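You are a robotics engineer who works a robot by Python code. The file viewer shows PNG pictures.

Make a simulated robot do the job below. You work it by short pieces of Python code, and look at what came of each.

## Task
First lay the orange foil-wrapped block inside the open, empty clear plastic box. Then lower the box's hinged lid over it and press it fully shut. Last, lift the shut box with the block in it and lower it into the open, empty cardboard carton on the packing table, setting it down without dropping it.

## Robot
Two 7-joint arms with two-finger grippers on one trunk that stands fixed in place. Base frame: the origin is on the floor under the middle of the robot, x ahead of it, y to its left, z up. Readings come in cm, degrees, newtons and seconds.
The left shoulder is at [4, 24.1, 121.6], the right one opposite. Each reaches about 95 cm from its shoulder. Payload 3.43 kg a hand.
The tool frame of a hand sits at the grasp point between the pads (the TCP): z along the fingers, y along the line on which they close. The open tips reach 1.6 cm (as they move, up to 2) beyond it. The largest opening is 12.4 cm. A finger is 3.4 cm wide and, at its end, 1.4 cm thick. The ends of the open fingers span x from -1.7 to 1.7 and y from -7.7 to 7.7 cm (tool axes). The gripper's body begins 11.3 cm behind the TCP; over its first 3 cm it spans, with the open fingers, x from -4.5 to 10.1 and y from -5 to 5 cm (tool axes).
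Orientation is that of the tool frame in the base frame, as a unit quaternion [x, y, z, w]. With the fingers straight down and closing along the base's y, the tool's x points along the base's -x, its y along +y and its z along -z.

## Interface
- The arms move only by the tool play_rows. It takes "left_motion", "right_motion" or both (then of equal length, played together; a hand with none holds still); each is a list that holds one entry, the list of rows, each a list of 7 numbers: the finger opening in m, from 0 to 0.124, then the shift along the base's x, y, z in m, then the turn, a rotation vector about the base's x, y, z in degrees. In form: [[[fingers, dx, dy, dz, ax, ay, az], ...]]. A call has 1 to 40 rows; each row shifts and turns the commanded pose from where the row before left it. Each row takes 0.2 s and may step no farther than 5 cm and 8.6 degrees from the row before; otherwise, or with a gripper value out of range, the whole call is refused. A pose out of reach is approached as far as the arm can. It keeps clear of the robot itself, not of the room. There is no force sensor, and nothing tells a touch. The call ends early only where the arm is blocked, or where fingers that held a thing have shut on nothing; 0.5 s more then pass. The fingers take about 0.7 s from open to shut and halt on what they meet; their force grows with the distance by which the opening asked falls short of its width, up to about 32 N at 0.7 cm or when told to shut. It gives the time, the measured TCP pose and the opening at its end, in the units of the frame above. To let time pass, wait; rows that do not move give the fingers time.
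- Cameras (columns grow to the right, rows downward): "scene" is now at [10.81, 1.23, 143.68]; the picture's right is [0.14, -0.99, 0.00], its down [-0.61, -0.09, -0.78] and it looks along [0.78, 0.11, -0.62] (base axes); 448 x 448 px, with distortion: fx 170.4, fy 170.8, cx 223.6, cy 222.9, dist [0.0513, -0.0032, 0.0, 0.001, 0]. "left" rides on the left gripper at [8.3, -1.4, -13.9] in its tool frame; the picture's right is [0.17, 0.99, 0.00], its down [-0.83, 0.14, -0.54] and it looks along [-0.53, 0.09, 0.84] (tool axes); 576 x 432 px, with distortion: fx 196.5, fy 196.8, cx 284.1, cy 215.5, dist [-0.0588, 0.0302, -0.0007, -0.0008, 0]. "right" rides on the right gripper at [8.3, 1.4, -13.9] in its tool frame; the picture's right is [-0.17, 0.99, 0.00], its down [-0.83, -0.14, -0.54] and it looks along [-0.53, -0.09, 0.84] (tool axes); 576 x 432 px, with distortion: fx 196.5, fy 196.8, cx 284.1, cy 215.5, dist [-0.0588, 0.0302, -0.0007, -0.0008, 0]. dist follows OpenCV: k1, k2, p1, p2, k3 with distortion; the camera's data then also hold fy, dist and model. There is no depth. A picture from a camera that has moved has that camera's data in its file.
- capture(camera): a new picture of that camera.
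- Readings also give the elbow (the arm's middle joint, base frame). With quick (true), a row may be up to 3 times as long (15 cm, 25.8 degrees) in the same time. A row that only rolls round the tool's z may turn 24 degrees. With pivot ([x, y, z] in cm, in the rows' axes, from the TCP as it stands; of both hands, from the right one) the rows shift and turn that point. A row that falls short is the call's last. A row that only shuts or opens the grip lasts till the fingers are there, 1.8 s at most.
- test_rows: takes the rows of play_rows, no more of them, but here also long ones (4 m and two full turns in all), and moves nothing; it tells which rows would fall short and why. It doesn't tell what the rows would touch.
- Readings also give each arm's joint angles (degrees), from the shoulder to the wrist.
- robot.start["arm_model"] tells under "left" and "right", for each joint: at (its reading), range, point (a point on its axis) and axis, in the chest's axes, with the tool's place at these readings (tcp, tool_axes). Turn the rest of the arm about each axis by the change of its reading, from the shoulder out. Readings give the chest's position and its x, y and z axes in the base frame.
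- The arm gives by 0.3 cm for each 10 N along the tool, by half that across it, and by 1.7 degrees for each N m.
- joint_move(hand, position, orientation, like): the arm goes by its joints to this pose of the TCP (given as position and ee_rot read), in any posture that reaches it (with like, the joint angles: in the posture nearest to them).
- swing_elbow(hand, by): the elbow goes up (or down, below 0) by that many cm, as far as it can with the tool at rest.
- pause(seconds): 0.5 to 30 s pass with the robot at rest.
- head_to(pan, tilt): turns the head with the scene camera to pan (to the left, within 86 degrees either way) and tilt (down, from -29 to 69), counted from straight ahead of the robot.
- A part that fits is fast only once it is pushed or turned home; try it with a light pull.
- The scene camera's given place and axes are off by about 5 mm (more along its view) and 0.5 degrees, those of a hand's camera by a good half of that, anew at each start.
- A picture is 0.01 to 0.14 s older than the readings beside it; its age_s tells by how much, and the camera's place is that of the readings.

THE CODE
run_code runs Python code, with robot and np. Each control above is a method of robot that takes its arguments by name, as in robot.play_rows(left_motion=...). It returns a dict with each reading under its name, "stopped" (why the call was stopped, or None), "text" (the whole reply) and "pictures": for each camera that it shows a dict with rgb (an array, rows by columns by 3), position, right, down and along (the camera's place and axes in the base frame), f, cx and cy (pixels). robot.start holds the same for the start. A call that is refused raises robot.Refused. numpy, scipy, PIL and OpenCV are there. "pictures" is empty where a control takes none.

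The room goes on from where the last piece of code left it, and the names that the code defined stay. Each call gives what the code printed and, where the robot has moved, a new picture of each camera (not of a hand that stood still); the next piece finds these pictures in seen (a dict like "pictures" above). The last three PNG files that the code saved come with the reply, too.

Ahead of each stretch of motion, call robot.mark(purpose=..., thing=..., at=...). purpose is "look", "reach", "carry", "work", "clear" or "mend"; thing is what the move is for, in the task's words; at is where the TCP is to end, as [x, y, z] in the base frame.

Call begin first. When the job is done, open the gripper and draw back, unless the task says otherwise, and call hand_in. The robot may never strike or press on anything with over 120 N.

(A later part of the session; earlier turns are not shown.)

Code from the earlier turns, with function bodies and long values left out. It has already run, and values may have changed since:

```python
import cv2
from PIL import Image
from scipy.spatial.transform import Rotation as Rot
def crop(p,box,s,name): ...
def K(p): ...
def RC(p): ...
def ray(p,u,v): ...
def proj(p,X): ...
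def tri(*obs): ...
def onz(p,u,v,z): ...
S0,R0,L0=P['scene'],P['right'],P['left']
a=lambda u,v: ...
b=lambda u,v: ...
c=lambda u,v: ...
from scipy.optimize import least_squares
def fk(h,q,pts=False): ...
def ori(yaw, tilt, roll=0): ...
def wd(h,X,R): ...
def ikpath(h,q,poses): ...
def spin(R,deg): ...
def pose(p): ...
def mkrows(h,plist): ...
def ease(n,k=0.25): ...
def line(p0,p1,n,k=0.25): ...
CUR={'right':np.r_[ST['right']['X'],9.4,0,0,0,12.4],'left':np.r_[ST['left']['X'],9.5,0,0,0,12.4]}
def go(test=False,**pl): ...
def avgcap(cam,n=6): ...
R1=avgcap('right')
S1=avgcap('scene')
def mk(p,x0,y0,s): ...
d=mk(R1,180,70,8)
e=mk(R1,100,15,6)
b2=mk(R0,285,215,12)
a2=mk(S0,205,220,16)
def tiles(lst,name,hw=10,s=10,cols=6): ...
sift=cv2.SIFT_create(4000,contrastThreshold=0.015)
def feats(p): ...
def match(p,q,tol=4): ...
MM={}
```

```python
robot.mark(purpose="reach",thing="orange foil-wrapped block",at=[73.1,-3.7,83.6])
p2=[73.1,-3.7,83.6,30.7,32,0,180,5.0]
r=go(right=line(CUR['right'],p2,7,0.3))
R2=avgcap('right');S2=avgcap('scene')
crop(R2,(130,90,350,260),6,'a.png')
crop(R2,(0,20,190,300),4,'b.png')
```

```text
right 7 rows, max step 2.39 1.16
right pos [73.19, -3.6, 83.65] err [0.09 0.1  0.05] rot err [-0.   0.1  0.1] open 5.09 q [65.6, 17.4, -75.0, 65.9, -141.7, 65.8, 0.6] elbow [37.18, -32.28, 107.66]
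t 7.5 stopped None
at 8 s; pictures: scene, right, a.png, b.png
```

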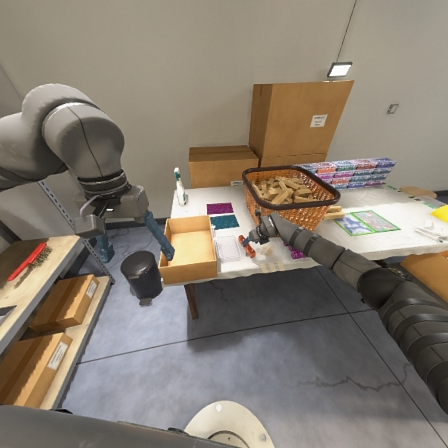

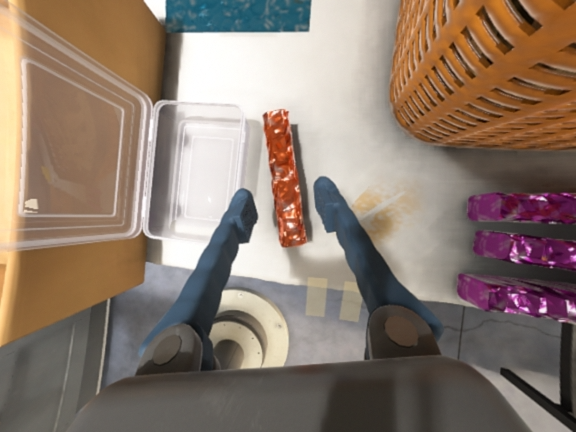

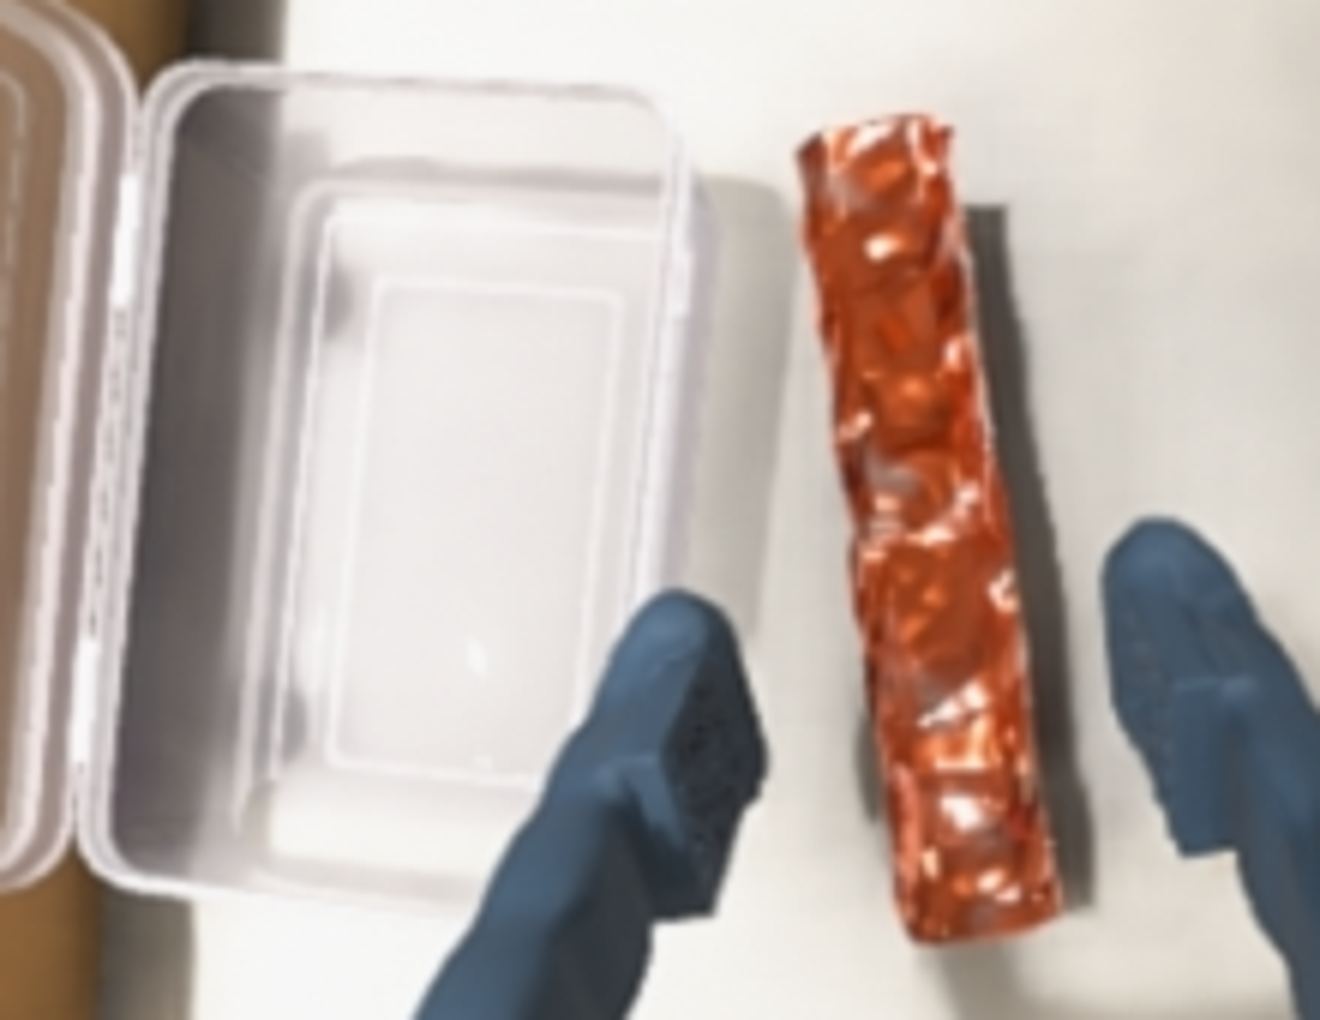

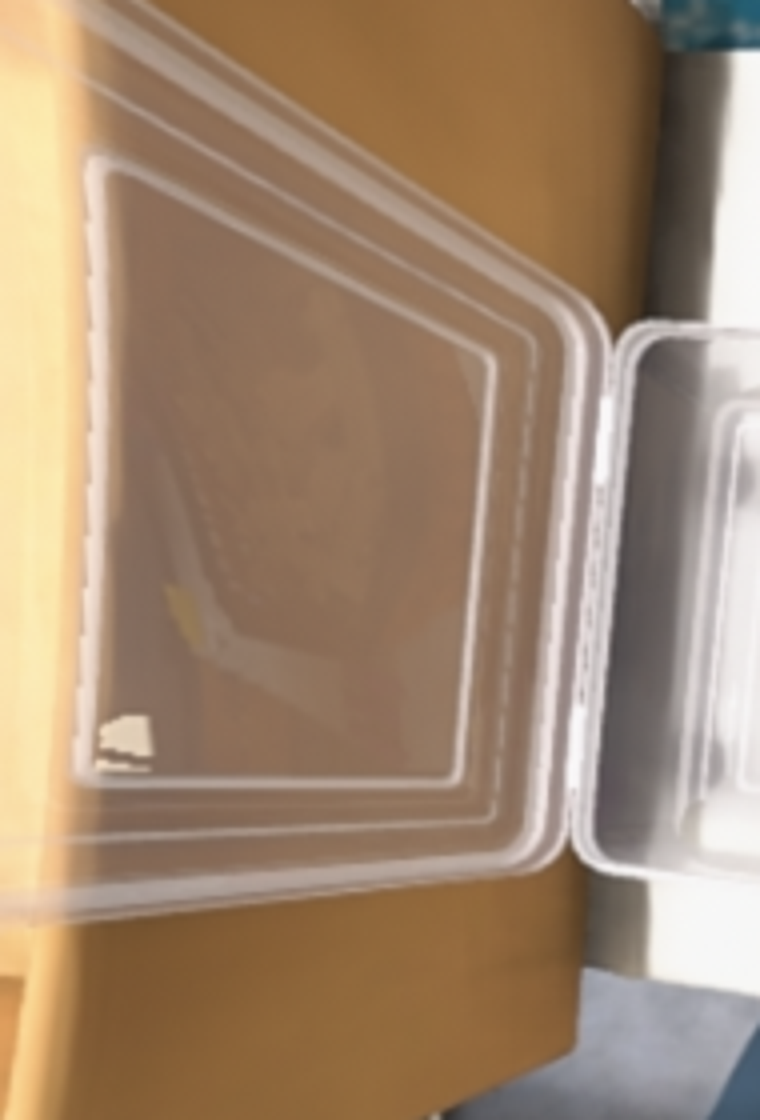

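```python
f2=mk(R2,130,90,6);g2=mk(R2,0,20,4);h1=mk(R1,0,0,2)
for p,n in ((S0,'scene'),(S1,'scene'),(S2,'scene'),(R0,'right'),(R1,'right'),(R2,'right'),(L0,'left')): p['cam']=n
PT=dict(
 purpFL=[a(394,98),b(538,783),c(589,851)],
 purpNR=[a(586,158),b(300,722),c(326,731)],
 tealNR=[h1(600,61),b2(320,785),a2(556,105),(R2,309.5,30.5)],
 cTNL=[a(62,543),b(1040,145),c(960,257)],
 cTNR=[h1(274,481),b(515,267),c(412,242),a(464,492)],
 cTFR=[a(414,177),b(562,686),c(500,740)],
 cTFL=[a(120,201),b(962,617),c(918,752)],
 cBNR=[h1(384,463),g2(577,1048),b(451,150),c(470,115),a(472,605)],
 cBNL=[a(100,660),b(888,35),c(952,130)],
 cIFL=[a(150,308),b(850,480),c(900,598),h1(131,88)],
 latchF=[e(133,243),b2(908,742),a2(140,108),c(425,605)],
 latchN=[e(140,763),b2(878,522)],
 hingeN=[d(115,770),f2(84,700)],
 hingeF=[d(120,327),f2(126,240)],
 flFL=[d(328,370),f2(378,284)],flFR=[d(580,361),f2(620,295)],flNL=[d(322,853),f2(330,760)],
 lid1=[e(232,312),g2(95,160)],lid2=[e(468,487),g2(492,357)],lid3=[e(462,938),g2(459,782)],lid4=[e(230,870),g2(84,782)],
 bFL=[d(758,178),f2(796,152)],bFR=[d(897,130),f2(950,120)],bNL=[d(938,903),f2(910,943)],bNR=[d(1076,862),f2(1060,915)],
 bs1=[d(1005,582),f2(1003,592)],bs2=[d(930,348),f2(958,353)],bs3=[d(846,425),f2(853,430)],
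)
for n,(p,q) in dict(R1R2=(R1,R2),R0R2=(R0,R2),L0R2=(L0,R2)).items():
    MM[n]=match(p,q,6);print(n,len(MM[n]))
CAMS=['scene','right','left']
def corr(p,cal):
    v=cal[p['cam']];R=RC(p);R2_=R@Rot.from_rotvec(np.radians(v[3:])).as_matrix()
    q=dict(p);q['position']=np.array(p['position'])+R@v[:3];q['right'],q['down'],q['along']=R2_.T;return q
def bundle(tracks,wts):
    pics=[];idx={};ob=[]
    for ti,t in enumerate(tracks):
        for p,u,v in t:
            if id(p) not in idx: idx[id(p)]=len(pics);pics.append(p)
            o,dd=ray(p,u,v);ob.append((ti,idx[id(p)],RC(p).T@dd))
    TI=np.array([o[0] for o in ob]);PI=np.array([o[1] for o in ob]);D=np.array([o[2] for o in ob]);W=np.array(wts)[TI]
    sig=np.r_[.4,.4,.6,.4,.4,.4,[.22]*3,[.25]*3,[.22]*3,[.25]*3]
    def solve(x):
        cal={n:x[6*i:6*i+6] for i,n in enumerate(CAMS)}
        cs=[corr(p,cal) for p in pics];ex=x[18:].reshape(-1,6)
        O=np.array([q['position']+e_[:3] for q,e_ in zip(cs,ex)])[PI];Rs=np.array([Rot.from_rotvec(np.radians(e_[3:])).as_matrix()@RC(q) for q,e_ in zip(cs,ex)])[PI]
        dw=np.einsum('nij,nj->ni',Rs,D);dw/=np.linalg.norm(dw,axis=1)[:,None];M=np.eye(3)-dw[:,:,None]*dw[:,None,:];w=np.ones(len(ob))
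        for it in range(2):
            A=np.zeros((len(tracks),3,3));B=np.zeros((len(tracks),3))
            np.add.at(A,TI,M*w[:,None,None]);np.add.at(B,TI,np.einsum('nij,nj->ni',M,O)*w[:,None])
            X=np.linalg.solve(A,B[...,None])[...,0];V=X[TI]-O;L=np.linalg.norm(V,axis=1);w=1e3/L**2
        return X,np.einsum('nij,nj->ni',M,V)/L[:,None]*190,cal
    def f(x):
        X,E,_=solve(x);E=E/0.35;n2=(E**2).sum(1)+1e-9;E=E*np.sqrt(2*np.log1p(n2/2)/n2)[:,None]
        return np.r_[(E*W[:,None]).ravel(),x[:18]/sig,x[18:]/0.05]
    r=least_squares(f,np.zeros(18+6*len(pics)));X,E,cal=solve(r.x)
    sd=np.sqrt(np.diag(np.linalg.inv(r.jac.T@r.jac)))[:18]
    return X,[np.linalg.norm(E[TI==i],axis=1).round(1) for i in range(len(tracks))],cal,sd
def runb():
    global CAL,XP
    tr=list(PT.values());w=[1]*len(tr)
    for n,l in MM.items(): tr+=l;w+=[0.6]*len(l)
    X,E,CAL,sd=bundle(tr,w);XP={}
    for i,n in enumerate(PT): XP[n]=X[i];print(n,X[i].round(2),E[i])
    for i,n in enumerate(CAMS): print(n,CAL[n].round(2),sd[6*i:6*i+6].round(2))
    return X
np.set_printoptions(suppress=True)
X=runb()
print(sorted(X[len(PT):,2].round(1).tolist()))
```

```text
R1R2 56
R0R2 7
L0R2 2
purpFL [117.82  29.61  75.55] [0.5 0.2 0.2]
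purpNR [109.05   8.19  75.48] [0.2 0.2 0. ]
tealNR [95.56  3.06 74.3 ] [0.4 0.2 0.2 0.3]
cTNL [49.29 33.6  87.42] [0.1 0.1 0.1]
cTNR [56.36 11.45 86.65] [0.5 0.5 1.3 0.7]
cTFR [88.02 20.73 87.23] [0.3 0.1 0.2]
cTFL [81.76 43.74 87.09] [0.3 0.4 0.3]
cBNR [56.45 11.11 75.08] [0.3 0.3 0.5 0.5 0.2]
cBNL [49.5  34.16 74.86] [0.3 0.1 0.2]
cIFL [81.83 43.17 75.57] [0.5 0.5 0.4 0.2]
latchF [75.15 15.7  89.73] [0.2 0.3 0.2 0.4]
latchN [66.83 13.23 89.74] [0.  0.1]
hingeN [67.33 11.67 79.07] [0.1 0.1]
hingeF [75.65 14.18 79.06] [0.1 0.1]
flFL [77.24 11.9  75.14] [0.3 0.3]
flFR [78.92  6.66 75.04] [0.2 0.1]
flNL [67.16  8.99 74.99] [0.1 0.1]
lid1 [75.87 16.57 87.11] [0.1 0.1]
lid2 [76.31 15.86 81.21] [0.1 0.1]
lid3 [65.75 12.89 80.96] [0.1 0.1]
lid4 [65.55 13.62 87.03] [0.2 0.2]
bFL [81.76  2.98 78.45] [0.1 0.1]
bFR [83.3   0.61 78.4 ] [0.3 0.2]
bNL [69.38 -4.47 78.58] [0.3 0.2]
bNR [70.88 -6.73 78.4 ] [0.4 0.3]
bs1 [75.92 -3.59 77.28] [1.  0.7]
bs2 [79.45 -1.18 78.38] [0. 0.]
bs3 [77.34 -0.15 79.09] [0.4 0.3]
scene [-0.05 -0.09 -1.41 -0.05 -0.08  0.33] [0.22 0.22 0.24 0.13 0.14 0.15]
right [ 0.04  0.03  0.12 -0.05  0.15 -0.19] [0.1  0.11 0.16 0.1  0.08 0.15]
left [ 0.1   0.15  0.13 -0.18  0.04  0.11] [0.16 0.14 0.17 0.11 0.13 0.15]
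[-8.1, -7.3, -6.1, -3.3, -2.8, -2.6, -2.6, -1.3, -1.0, -0.8, -0.8, -0.8, -0.7, -0.6, -0.5, -0.5, -0.5, -0.5, -0.4, -0.4, -0.4, -0.3, -0.2, -0.2, -0.2, -0.1, -0.0, -0.0, 0.0, 0.0, 0.1, 0.1, 0.1, 0.1, 0.2, 0.3, 0.3, 0.3, 0.3, 0.4, 0.5, 0.5, 0.5, 0.6, 0.6, 0.6, 0.6, 0.6, 0.7, 0.8, 0.8, 0.8, 0.8, 0.8, 0.8, 0.8, 0.8, 0.9, 0.9, 1.0, 1.1, 1.1, 1.1, 1.1, 1.2, 1.3, 1.4, 1.4, 1.4, 1.5, 1.6, 1.7, 1.8, 1.9, 2.1, 2.2, 2.6, 2.7, 2.7, 3.0, 3.0, 3.2, 3.5, 3.5, 3.8, 3.8, 4.0, 4.3, 4.3, 4.4, 4.5, 4.9, 5.3, 5.4, 5.4, 5.5, 6.2, 6.4, 6.7, 7.5, 8.3, 8.9, 9.1, 9.6, 9.8, 10.3, 10.6, 10.7, 10.7, 10.8, 10.9, 11.4, 11.6, 12.2, 12.3, 12.8, 12.9, 12.9, 13.5, 13.6, 13.7, 13.9, 14.2, 14.3, 14.4, 15.3, 15.4, 15.9, 17.5, 17.5, 17.8, 18.0, 18.5, 19.6, 20.3, 20.4, 20.7, 21.5, 21.8, 22.1, 22.4, 22.7, 22.9, 23.7, 23.7, 23.8, 23.8, 24.2, 24.6, 25.4, 25.5, 25.7, 26.2, 26.4, 27.1, 30.6, 32.8, 36.1, 36.6, 37.4, 38.3, 42.9, 46.6, 47.8, 48.1, 48.1, 53.2, 56.5, 56.7, 60.7, 62.5, 66.1, 67.0, 68.3, 69.3, 70.2, 72.1, 72.1, 72.8, 72.9, 73.3, 73.4, 73.4, 73.5, 73.5, 73.8, 73.9, 73.9, 74.0, 74.0, 74.1, 74.1, 74.3, 74.3, 74.4, 74.5, 74.6, 74.7, 74.7, 74.7, 74.7, 74.8, 74.8, 74.8, 74.8, 74.8, 74.9, 75.0, 75.0, 75.0, 75.0, 75.0, 75.0, 75.0, 75.1, 75.1, 75.1, 75.2, 75.2, 75.2, 75.3, 75.4, 75.6, 75.8, 75.8, 75.8, 75.9, 75.9, 75.9, 76.1, 76.8, 77.1, 77.3, 77.6, 77.6, 77.9, 77.9, 77.9, 78.4, 78.6, 78.7, 78.8, 78.9, 79.1, 79.1, 79.2, 79.4, 79.8, 80.6, 80.6, 83.2, 85.7, 87.1, 87.1, 87.5, 88.8, 96.0, 98.0, 98.3, 98.5, 99.2, 99.2, 99.5, 99.7]
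at 8 s; pictures: none, as the robot has not moved
```

```python
BC=np.array([73.04,7.83]);BY=16.4
def frame(C,yaw):
    u=np.array([np.cos(np.radians(yaw)),np.sin(np.radians(yaw)),0]);v=np.array([-u[1],u[0],0]);return np.r_[C[:2],0],u,v
def rect(p,C,yaw,z,hu=10,hv=8,s=40,raw=False):
    p=p if raw else corr(p,CAL);O,u,v=frame(C,yaw)
    U,V=np.meshgrid(hu-np.arange(int(2*hu*s))/s,hv-np.arange(int(2*hv*s))/s,indexing='ij')
    X=O+U[...,None]*u+V[...,None]*v+[0,0,z];m=proj(p,X.reshape(-1,3)).reshape(*U.shape,2).astype(np.float32)
    im=cv2.remap(np.asarray(p['rgb']).astype(np.uint8),m[...,0],m[...,1],cv2.INTER_CUBIC)
    for i in range(-int(hu),int(hu)+1):
        for j in range(-int(hv),int(hv)+1):
            cv2.circle(im,(int((hv-j)*s),int((hu-i)*s)),2 if i*j==0 else 1,(0,160,0),-1)
        cv2.putText(im,str(i),(2,int((hu-i)*s)+4),0,0.4,(0,0,255),1)
    for j in range(-int(hv),int(hv)+1): cv2.putText(im,str(j),(int((hv-j)*s)-5,12),0,0.4,(0,0,255),1)
    return im
Image.fromarray(np.hstack([rect(R1,BC,BY,79.05),rect(R2,BC,BY,79.05)])).save('a.png')
Image.fromarray(np.hstack([rect(R1,BC,BY,75.0,hv=9),rect(R2,BC,BY,75.0,hv=9)])).save('b.png')
Image.fromarray(np.hstack([rect(R1,[76.33,-1.9],30.8,78.45),rect(R2,[76.33,-1.9],30.8,78.45)])).save('c.png')
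```

```text
at 8 s; pictures: a.png, b.png, c.png
```

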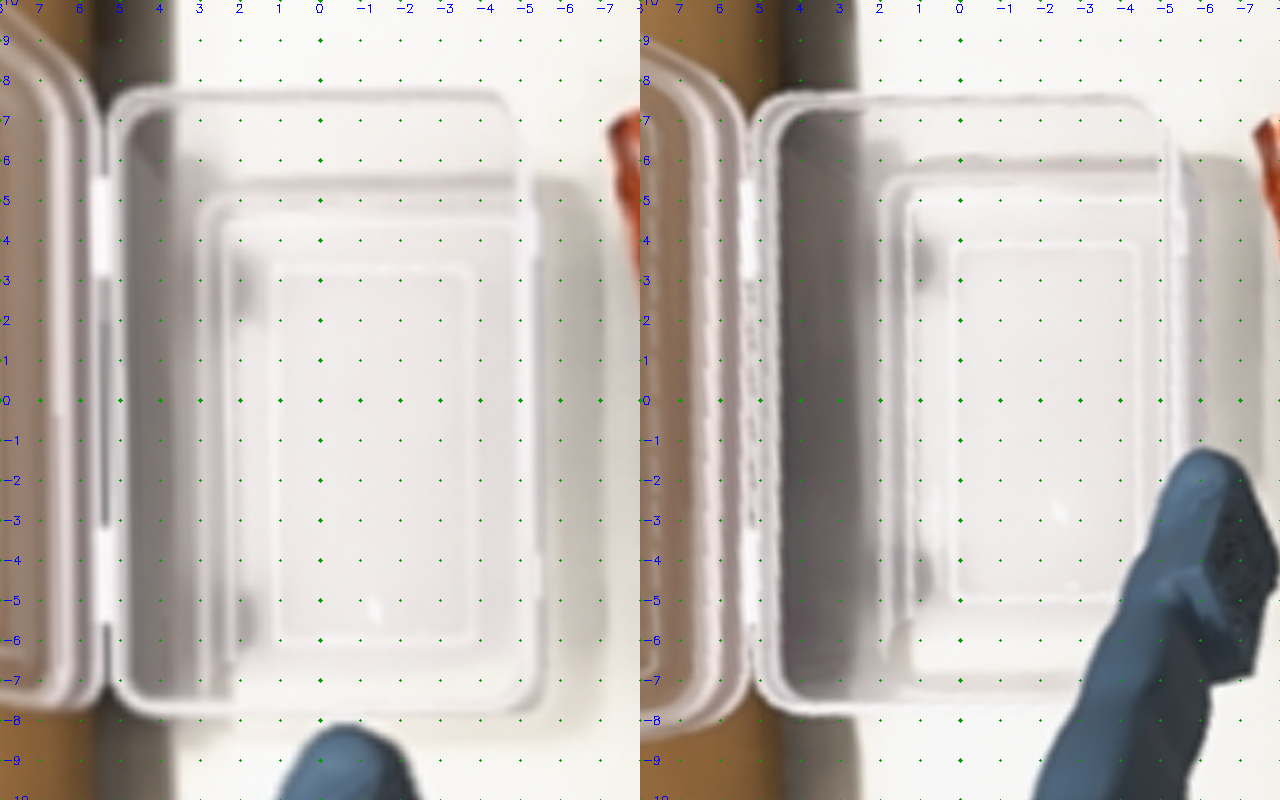

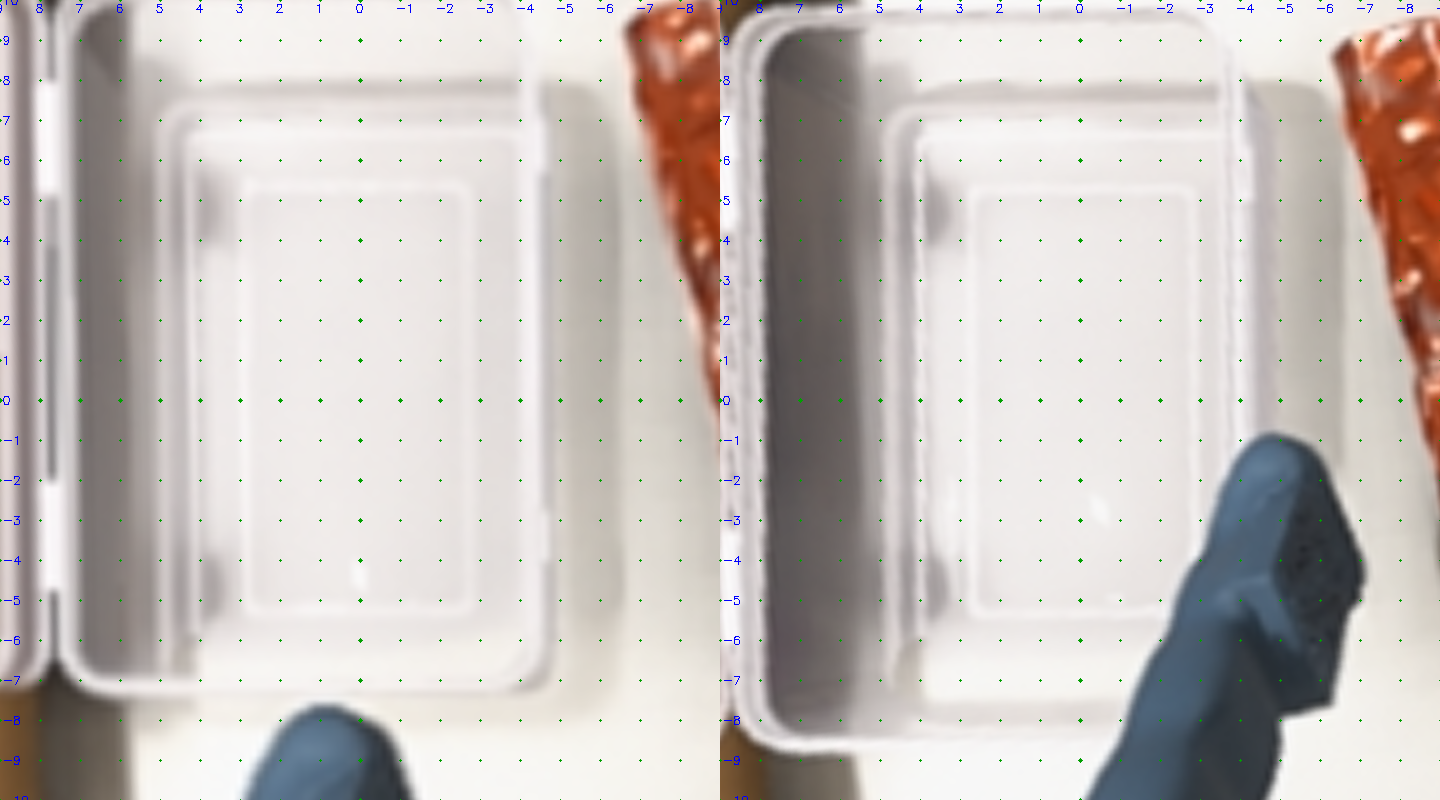

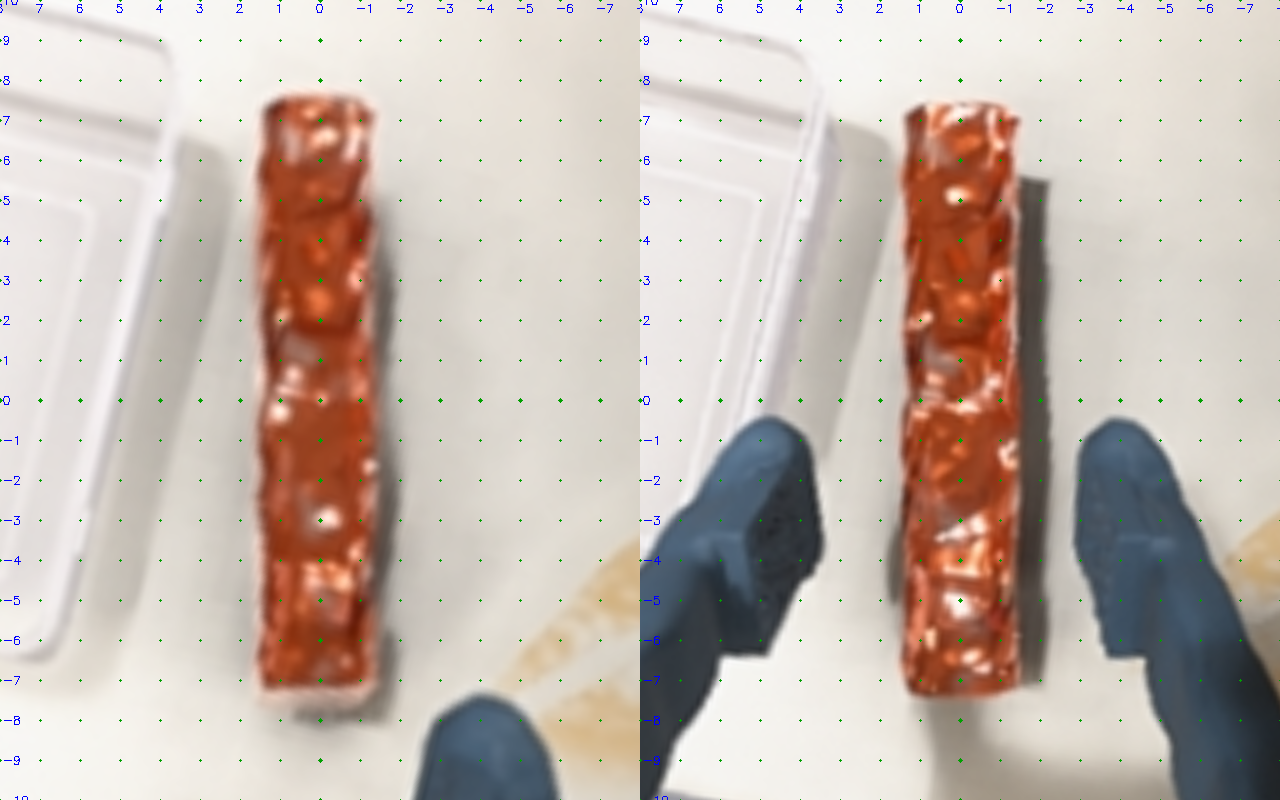

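```python
robot.mark(purpose="reach",thing="orange foil-wrapped block",at=[76.2,-2.0,77.7])
p3=[76.15,-2.05,77.7,30.8,32,0,180,5.0]
r=go(right=line(CUR['right'],p3,6,0.35))
R3=avgcap('right');R3['cam']='right'
crop(R3,(80,100,360,340),5,'a.png')
```

```text
right 6 rows, max step 1.75 0.03
right pos [76.35, -1.77, 77.69] err [ 0.2   0.28 -0.01] rot err [ 0.1 -0.1 -0. ] open 5.09 q [63.2, 6.3, -72.9, 43.4, -136.4, 55.8, -8.4] elbow [37.27, -25.01, 105.78]
t 9.2 stopped None
at 9 s; pictures: scene, right, a.png
```

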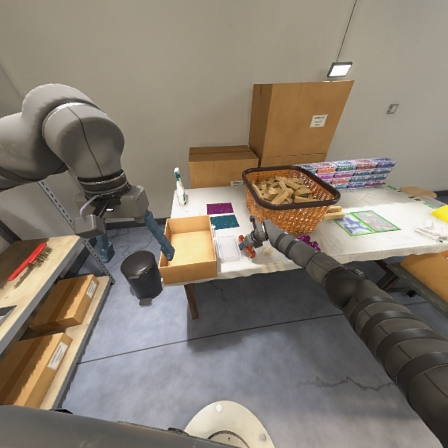

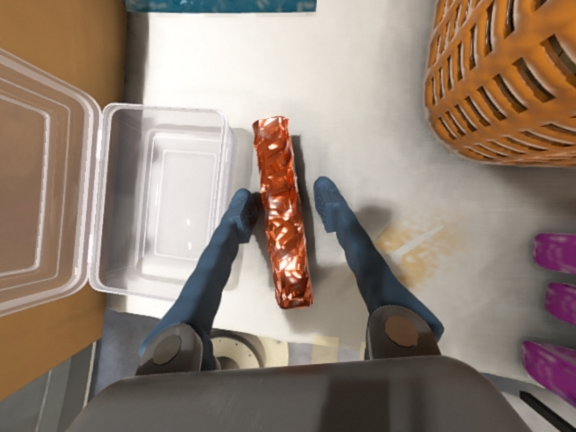

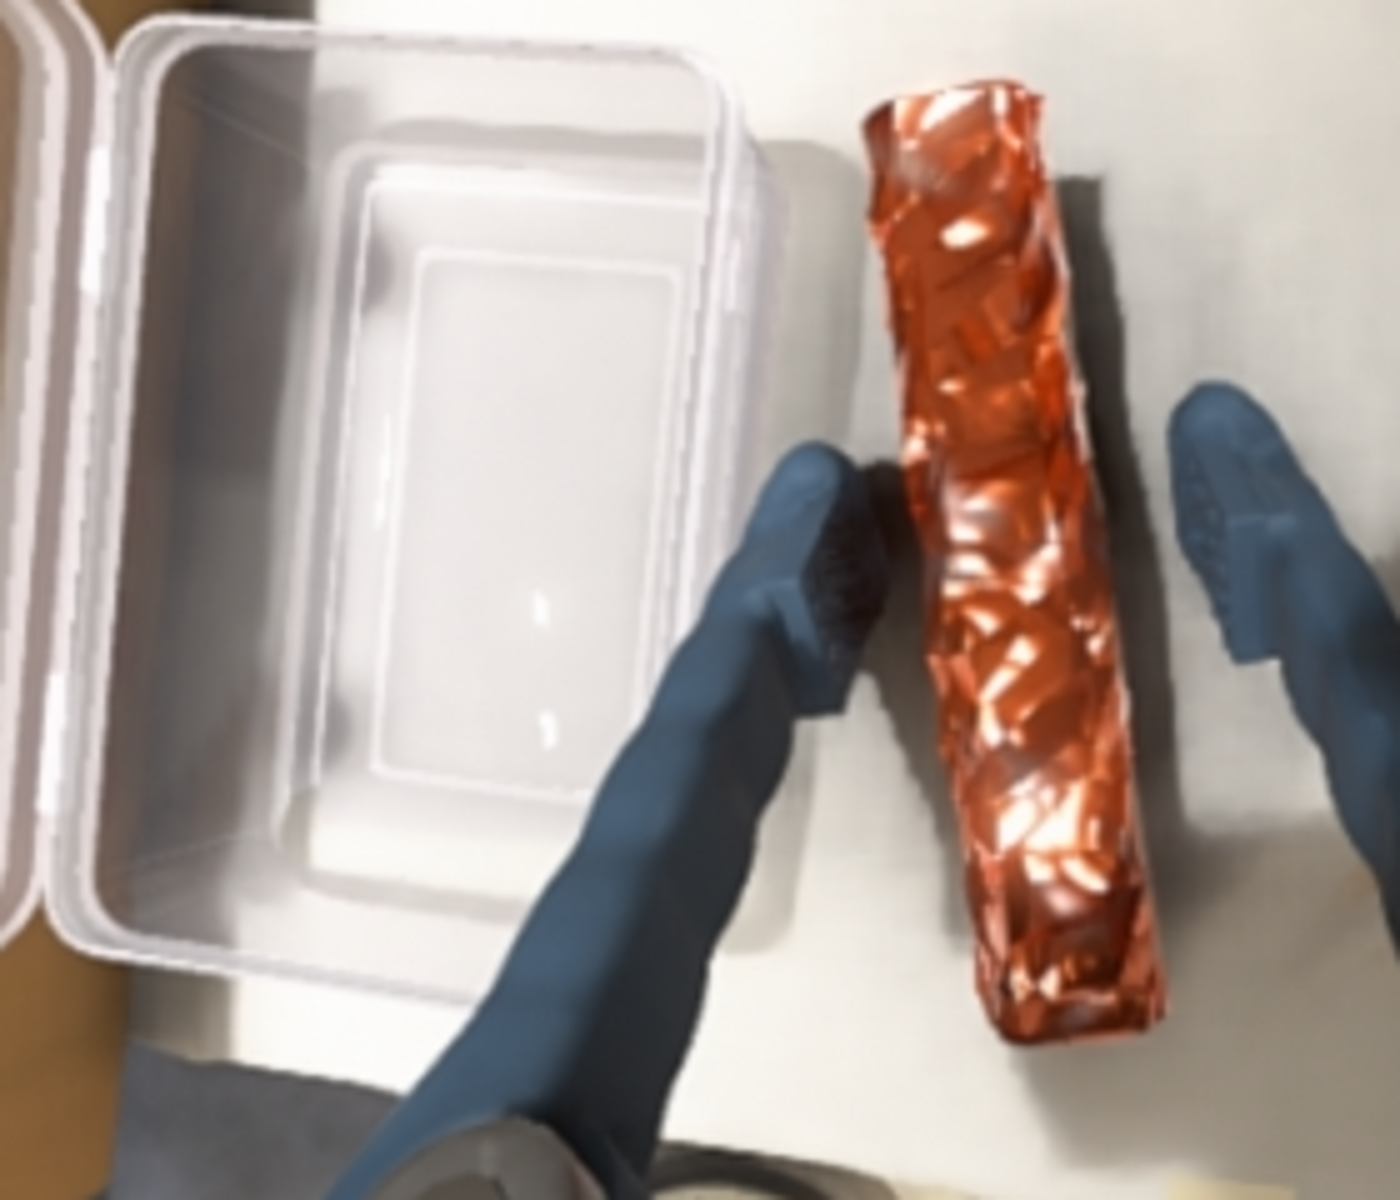

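```python
pg=CUR['right'].copy();pg[7]=2.0
r=go(right=[pg])
R4=avgcap('right');R4['cam']='right'
f3=mk(R3,80,100,5)
for n,uv in dict(hingeN=(53,745),hingeF=(97,220),flFL=(421,254),flFR=(680,270),flNL=(375,768),bFL=(862,118),bFR=(1042,90),bNL=(1000,1045),bNR=(1168,1020)).items(): PT[n].append(f3(*uv))
PT['tealNR'].append((R3,316.3,11.3))
MM['R2R3']=match(R2,R3,5);MM['R1R3']=match(R1,R3,5);print(len(MM['R2R3']),len(MM['R1R3']))
X=runb()
Image.fromarray(np.hstack([rect(p,BC,BY,79.05,hu=9,hv=6,s=45) for p in (R1,R2,R3)])).save('a.png')
Image.fromarray(np.hstack([rect(p,BC,BY,75.05,hu=9,hv=6,s=45) for p in (R1,R2,R3)])).save('b.png')
Image.fromarray(np.hstack([rect(p,[76.33,-1.9],30.8,78.45,hu=9,hv=3,s=55) for p in (R1,R2,R3,R4)])).save('c.png')
```

```text
right 1 rows, max step 0.0 0.0
right pos [76.34, -1.79, 77.66] err [ 0.19  0.26 -0.04] rot err [ 0.1 -0.1 -0. ] open 2.75 q [63.2, 6.3, -73.0, 43.4, -136.4, 55.8, -8.3] elbow [37.27, -25.01, 105.78]
t 10.0 stopped None
56 16
purpFL [117.77  29.57  75.57] [0.5 0.2 0.2]
purpNR [109.     8.16  75.5 ] [0.2 0.2 0. ]
tealNR [95.4   3.02 74.47] [0.4 0.2 0.1 0.1 0.2]
cTNL [49.33 33.56 87.43] [0.1 0.1 0.1]
cTNR [56.37 11.42 86.69] [0.5 0.5 1.3 0.7]
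cTFR [88.03 20.69 87.24] [0.3 0.1 0.2]
cTFL [81.78 43.7  87.09] [0.3 0.4 0.3]
cBNR [56.44 11.07 75.19] [0.2 0.2 0.5 0.5 0.1]
cBNL [49.52 34.12 74.89] [0.3 0.1 0.2]
cIFL [81.79 43.1  75.62] [0.5 0.5 0.4 0.2]
latchF [75.09 15.64 89.78] [0.2 0.3 0.2 0.3]
latchN [66.79 13.15 89.81] [0.  0.1]
hingeN [67.31 11.45 79.45] [0.2 0.2 0.2]
hingeF [75.52 13.96 79.4 ] [0.2 0.1 0.1]
flFL [77.12 11.78 75.4 ] [0.3 0.3 0.1]
flFR [78.76  6.56 75.4 ] [0.3 0.1 0.2]
flNL [67.13  8.84 75.33] [0.2 0.1 0. ]
lid1 [75.74 16.39 87.28] [0.2 0.1]
lid2 [76.18 15.67 81.44] [0.1 0. ]
lid3 [65.72 12.73 81.18] [0. 0.]
lid4 [65.52 13.45 87.19] [0.3 0.2]
bFL [81.66  3.   78.59] [0.3 0.3 0.4]
bFR [82.94  0.47 78.96] [0.4 0.2 0.2]
bNL [69.35 -4.53 79.09] [0.8 0.5 0.7]
bNR [70.81 -6.7  79.12] [0.8 0.6 0.4]
bs1 [75.8  -3.59 77.56] [0.9 0.6]
bs2 [79.29 -1.2  78.66] [0. 0.]
bs3 [77.2  -0.18 79.35] [0.4 0.3]
scene [-0.02 -0.12 -1.35 -0.07 -0.08  0.33] [0.22 0.21 0.24 0.13 0.13 0.14]
right [-0.02  0.1   0.16 -0.01  0.17 -0.19] [0.1  0.1  0.16 0.1  0.08 0.15]
left [ 0.05  0.18  0.12 -0.16  0.05  0.11] [0.16 0.14 0.17 0.11 0.13 0.15]
at 10 s; pictures: scene, right, a.png, b.png, c.png
```

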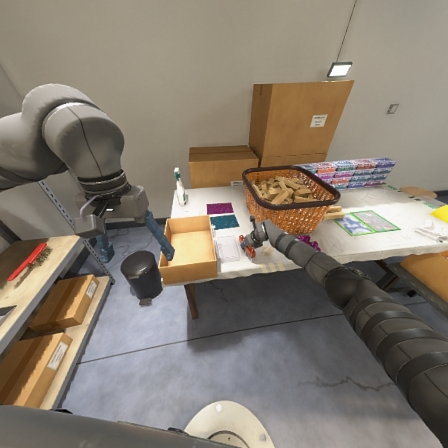

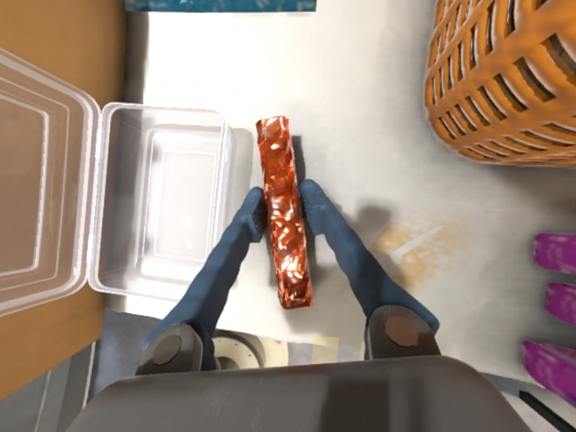

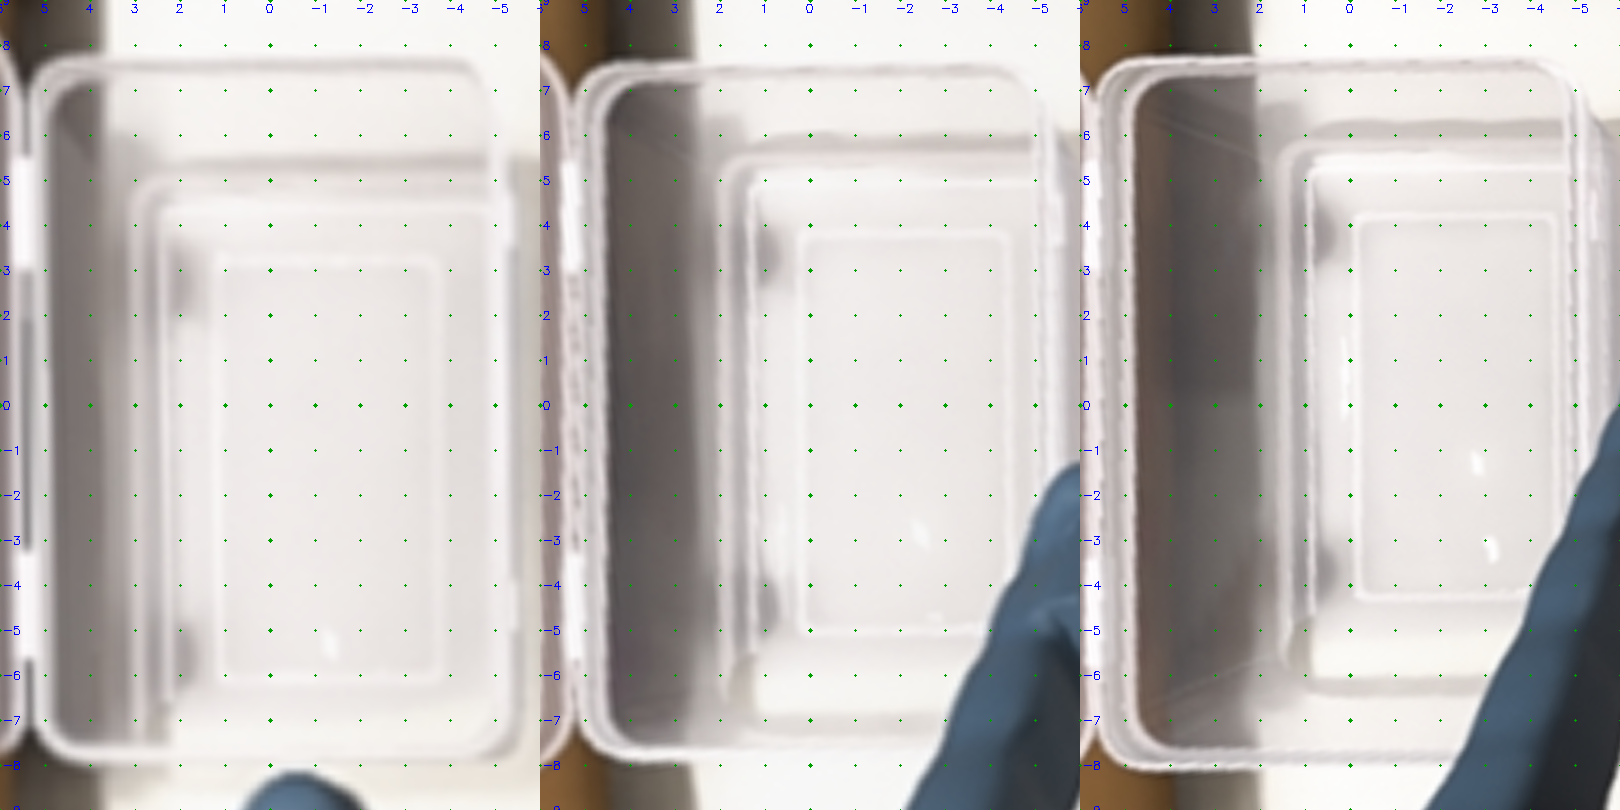

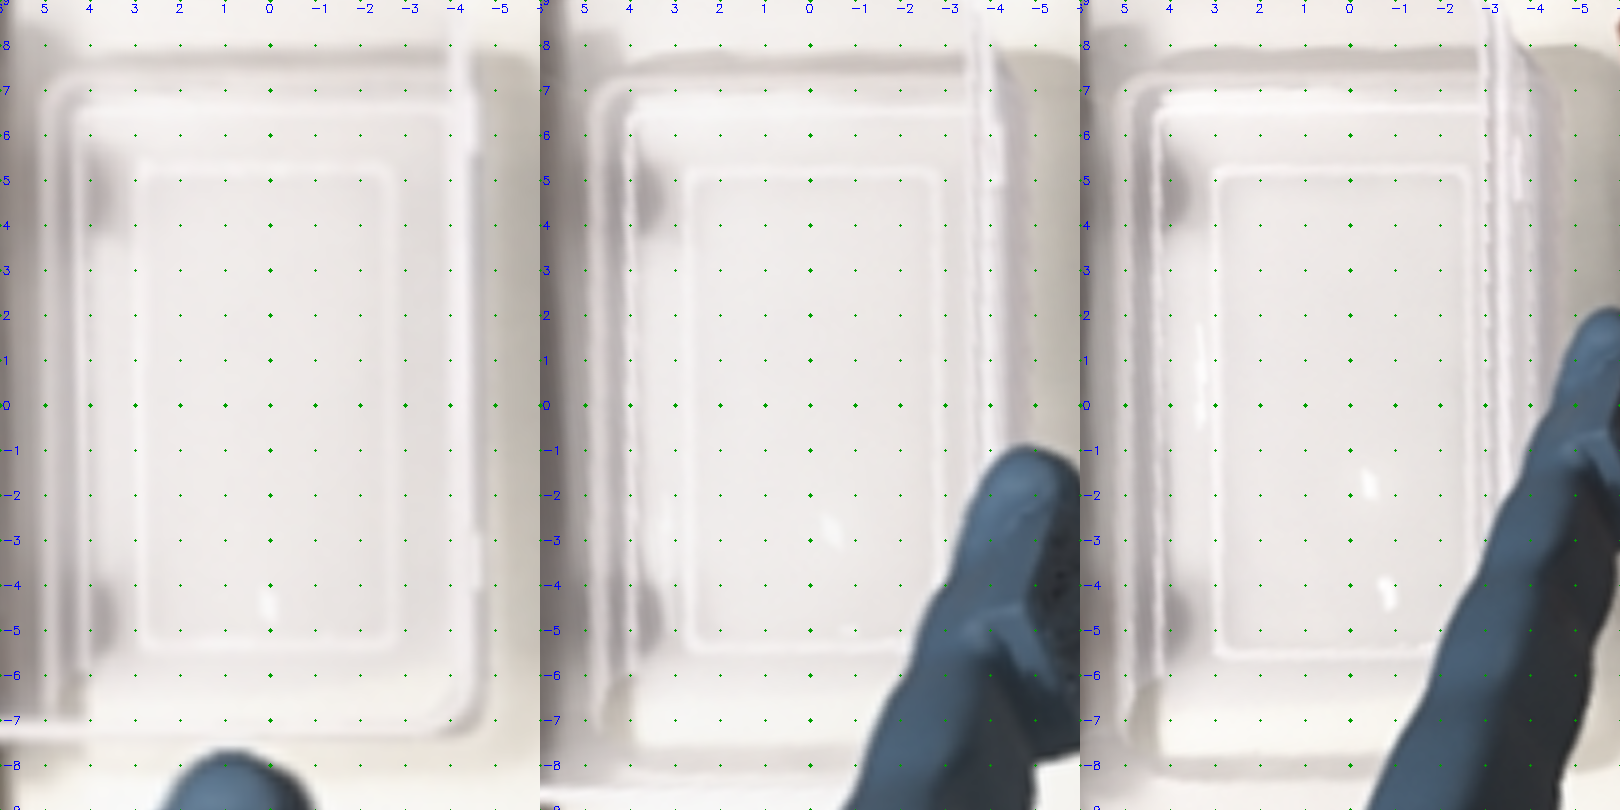

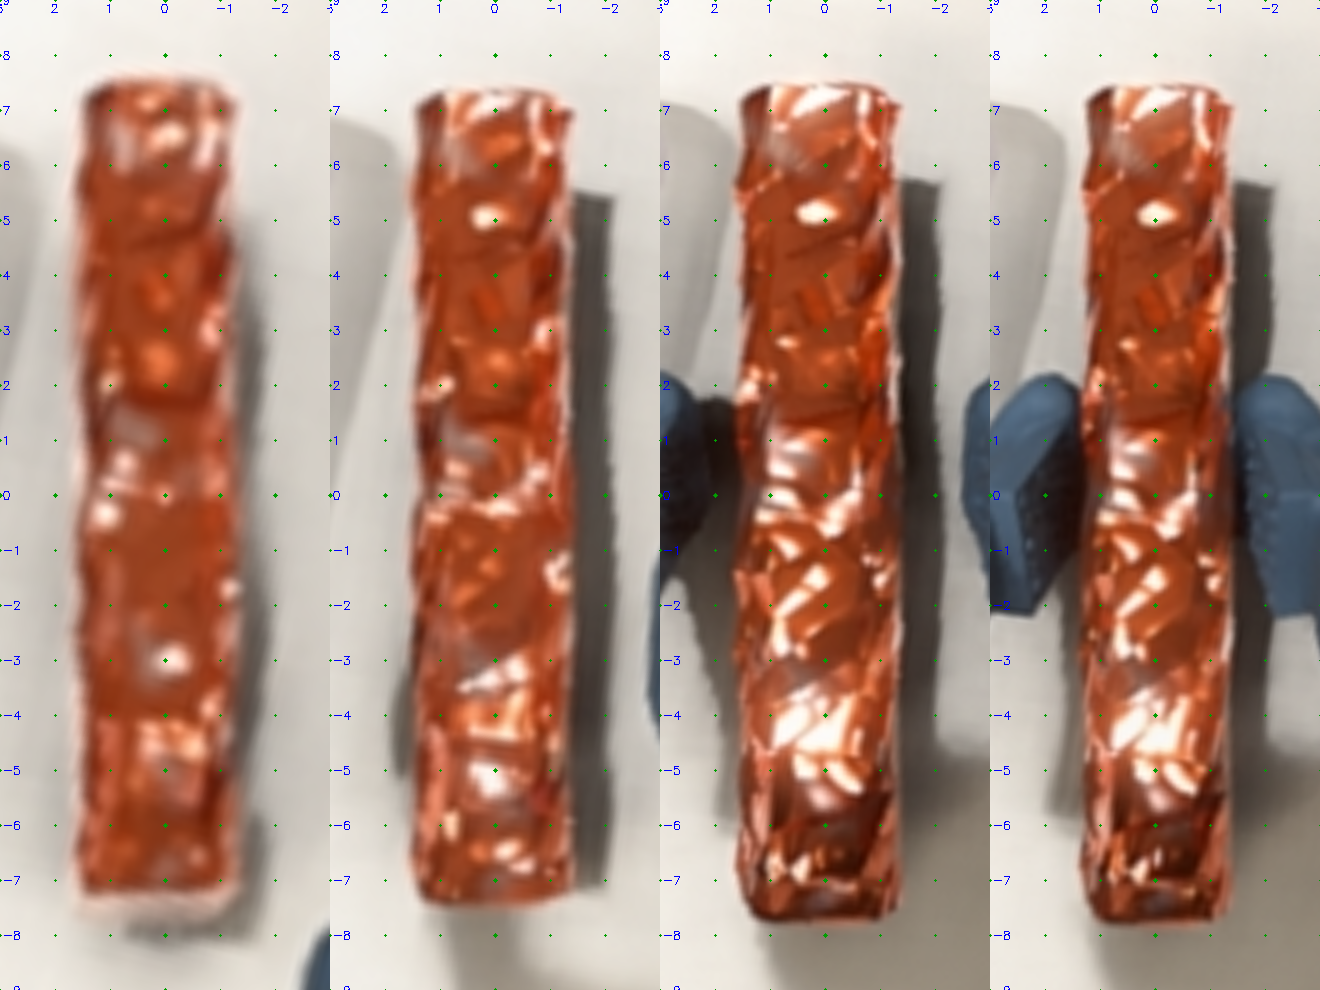

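```python
from scipy.interpolate import PchipInterpolator
def spline(ps,n,k=0.25,w=None):
    ps=np.array(ps,float)
    dl=np.maximum(np.linalg.norm(np.diff(ps[:,:3],axis=0),axis=1),np.abs(np.diff(ps[:,3:7],axis=0)).max(1)*0.3) if w is None else np.array(w,float)
    t=np.r_[0,np.cumsum(dl)];t/=t[-1]
    return list(PchipInterpolator(t,ps)(ease(n,k)))
BC=((XP['flFR']+XP['flNL'])/2)[:2];print(BC)
O,U,V=frame(BC,BY)
tgt=O-0.5*V
off=np.array([0.19,0.26,0])
p=CUR['right'].copy()
w1=p.copy();w1[2]=82.9;w1[0]-=0.15
w2=np.r_[(p[:2]+tgt[:2])/2,84.6,23.6,32,0,180,2.0]
w3=np.r_[(tgt-off)[:2],83.0,BY,32,0,180,2.0]
robot.mark(purpose="carry",thing="orange foil-wrapped block",at=[float(tgt[0]),float(tgt[1]),78.0])
pl=spline([p,w1,w2,w3],13);print(np.round(pl,1)[:,:4])
r=go(right=pl)
R5=avgcap('right');R5['cam']='right'
print(R4['position'],R5['position'])
crop(R5,(180,90,380,330),5,'a.png')
Image.fromarray(np.hstack([rect(R5,BC,BY,z,hu=10,hv=7,s=50) for z in (79.5,75.35)])).save('b.png')
```

```text
[72.94725219  7.69714097]
[[76.1 -2.  78.  30.8]
 [76.1 -2.  79.  30.8]
 [76.1 -2.  80.4 30.8]
 [76.1 -2.  81.9 30.8]
 [76.  -2.  82.9 30.8]
 [75.7 -1.2 83.7 29.5]
 [75.3  0.5 84.3 26.9]
 [74.7  2.3 84.6 24.1]
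 [74.2  3.7 84.5 21.8]
 [73.7  5.1 84.1 19.6]
 [73.3  6.1 83.6 17.8]
 [73.   6.7 83.2 16.8]
 [72.9  7.  83.  16.4]]
right 13 rows, max step 1.89 2.8
right pos [73.09, 6.96, 83.01] err [0.19 0.   0.01] rot err [-0.1 -0.2 -0.1] open 2.67 q [72.2, 0.6, -89.1, 53.5, -145.9, 65.4, 28.8] elbow [38.77, -21.56, 110.22]
t 13.1 stopped None
[76.84 -3.22 93.92] [73.1   5.61 99.31]
at 13 s; pictures: scene, right, a.png, b.png
```

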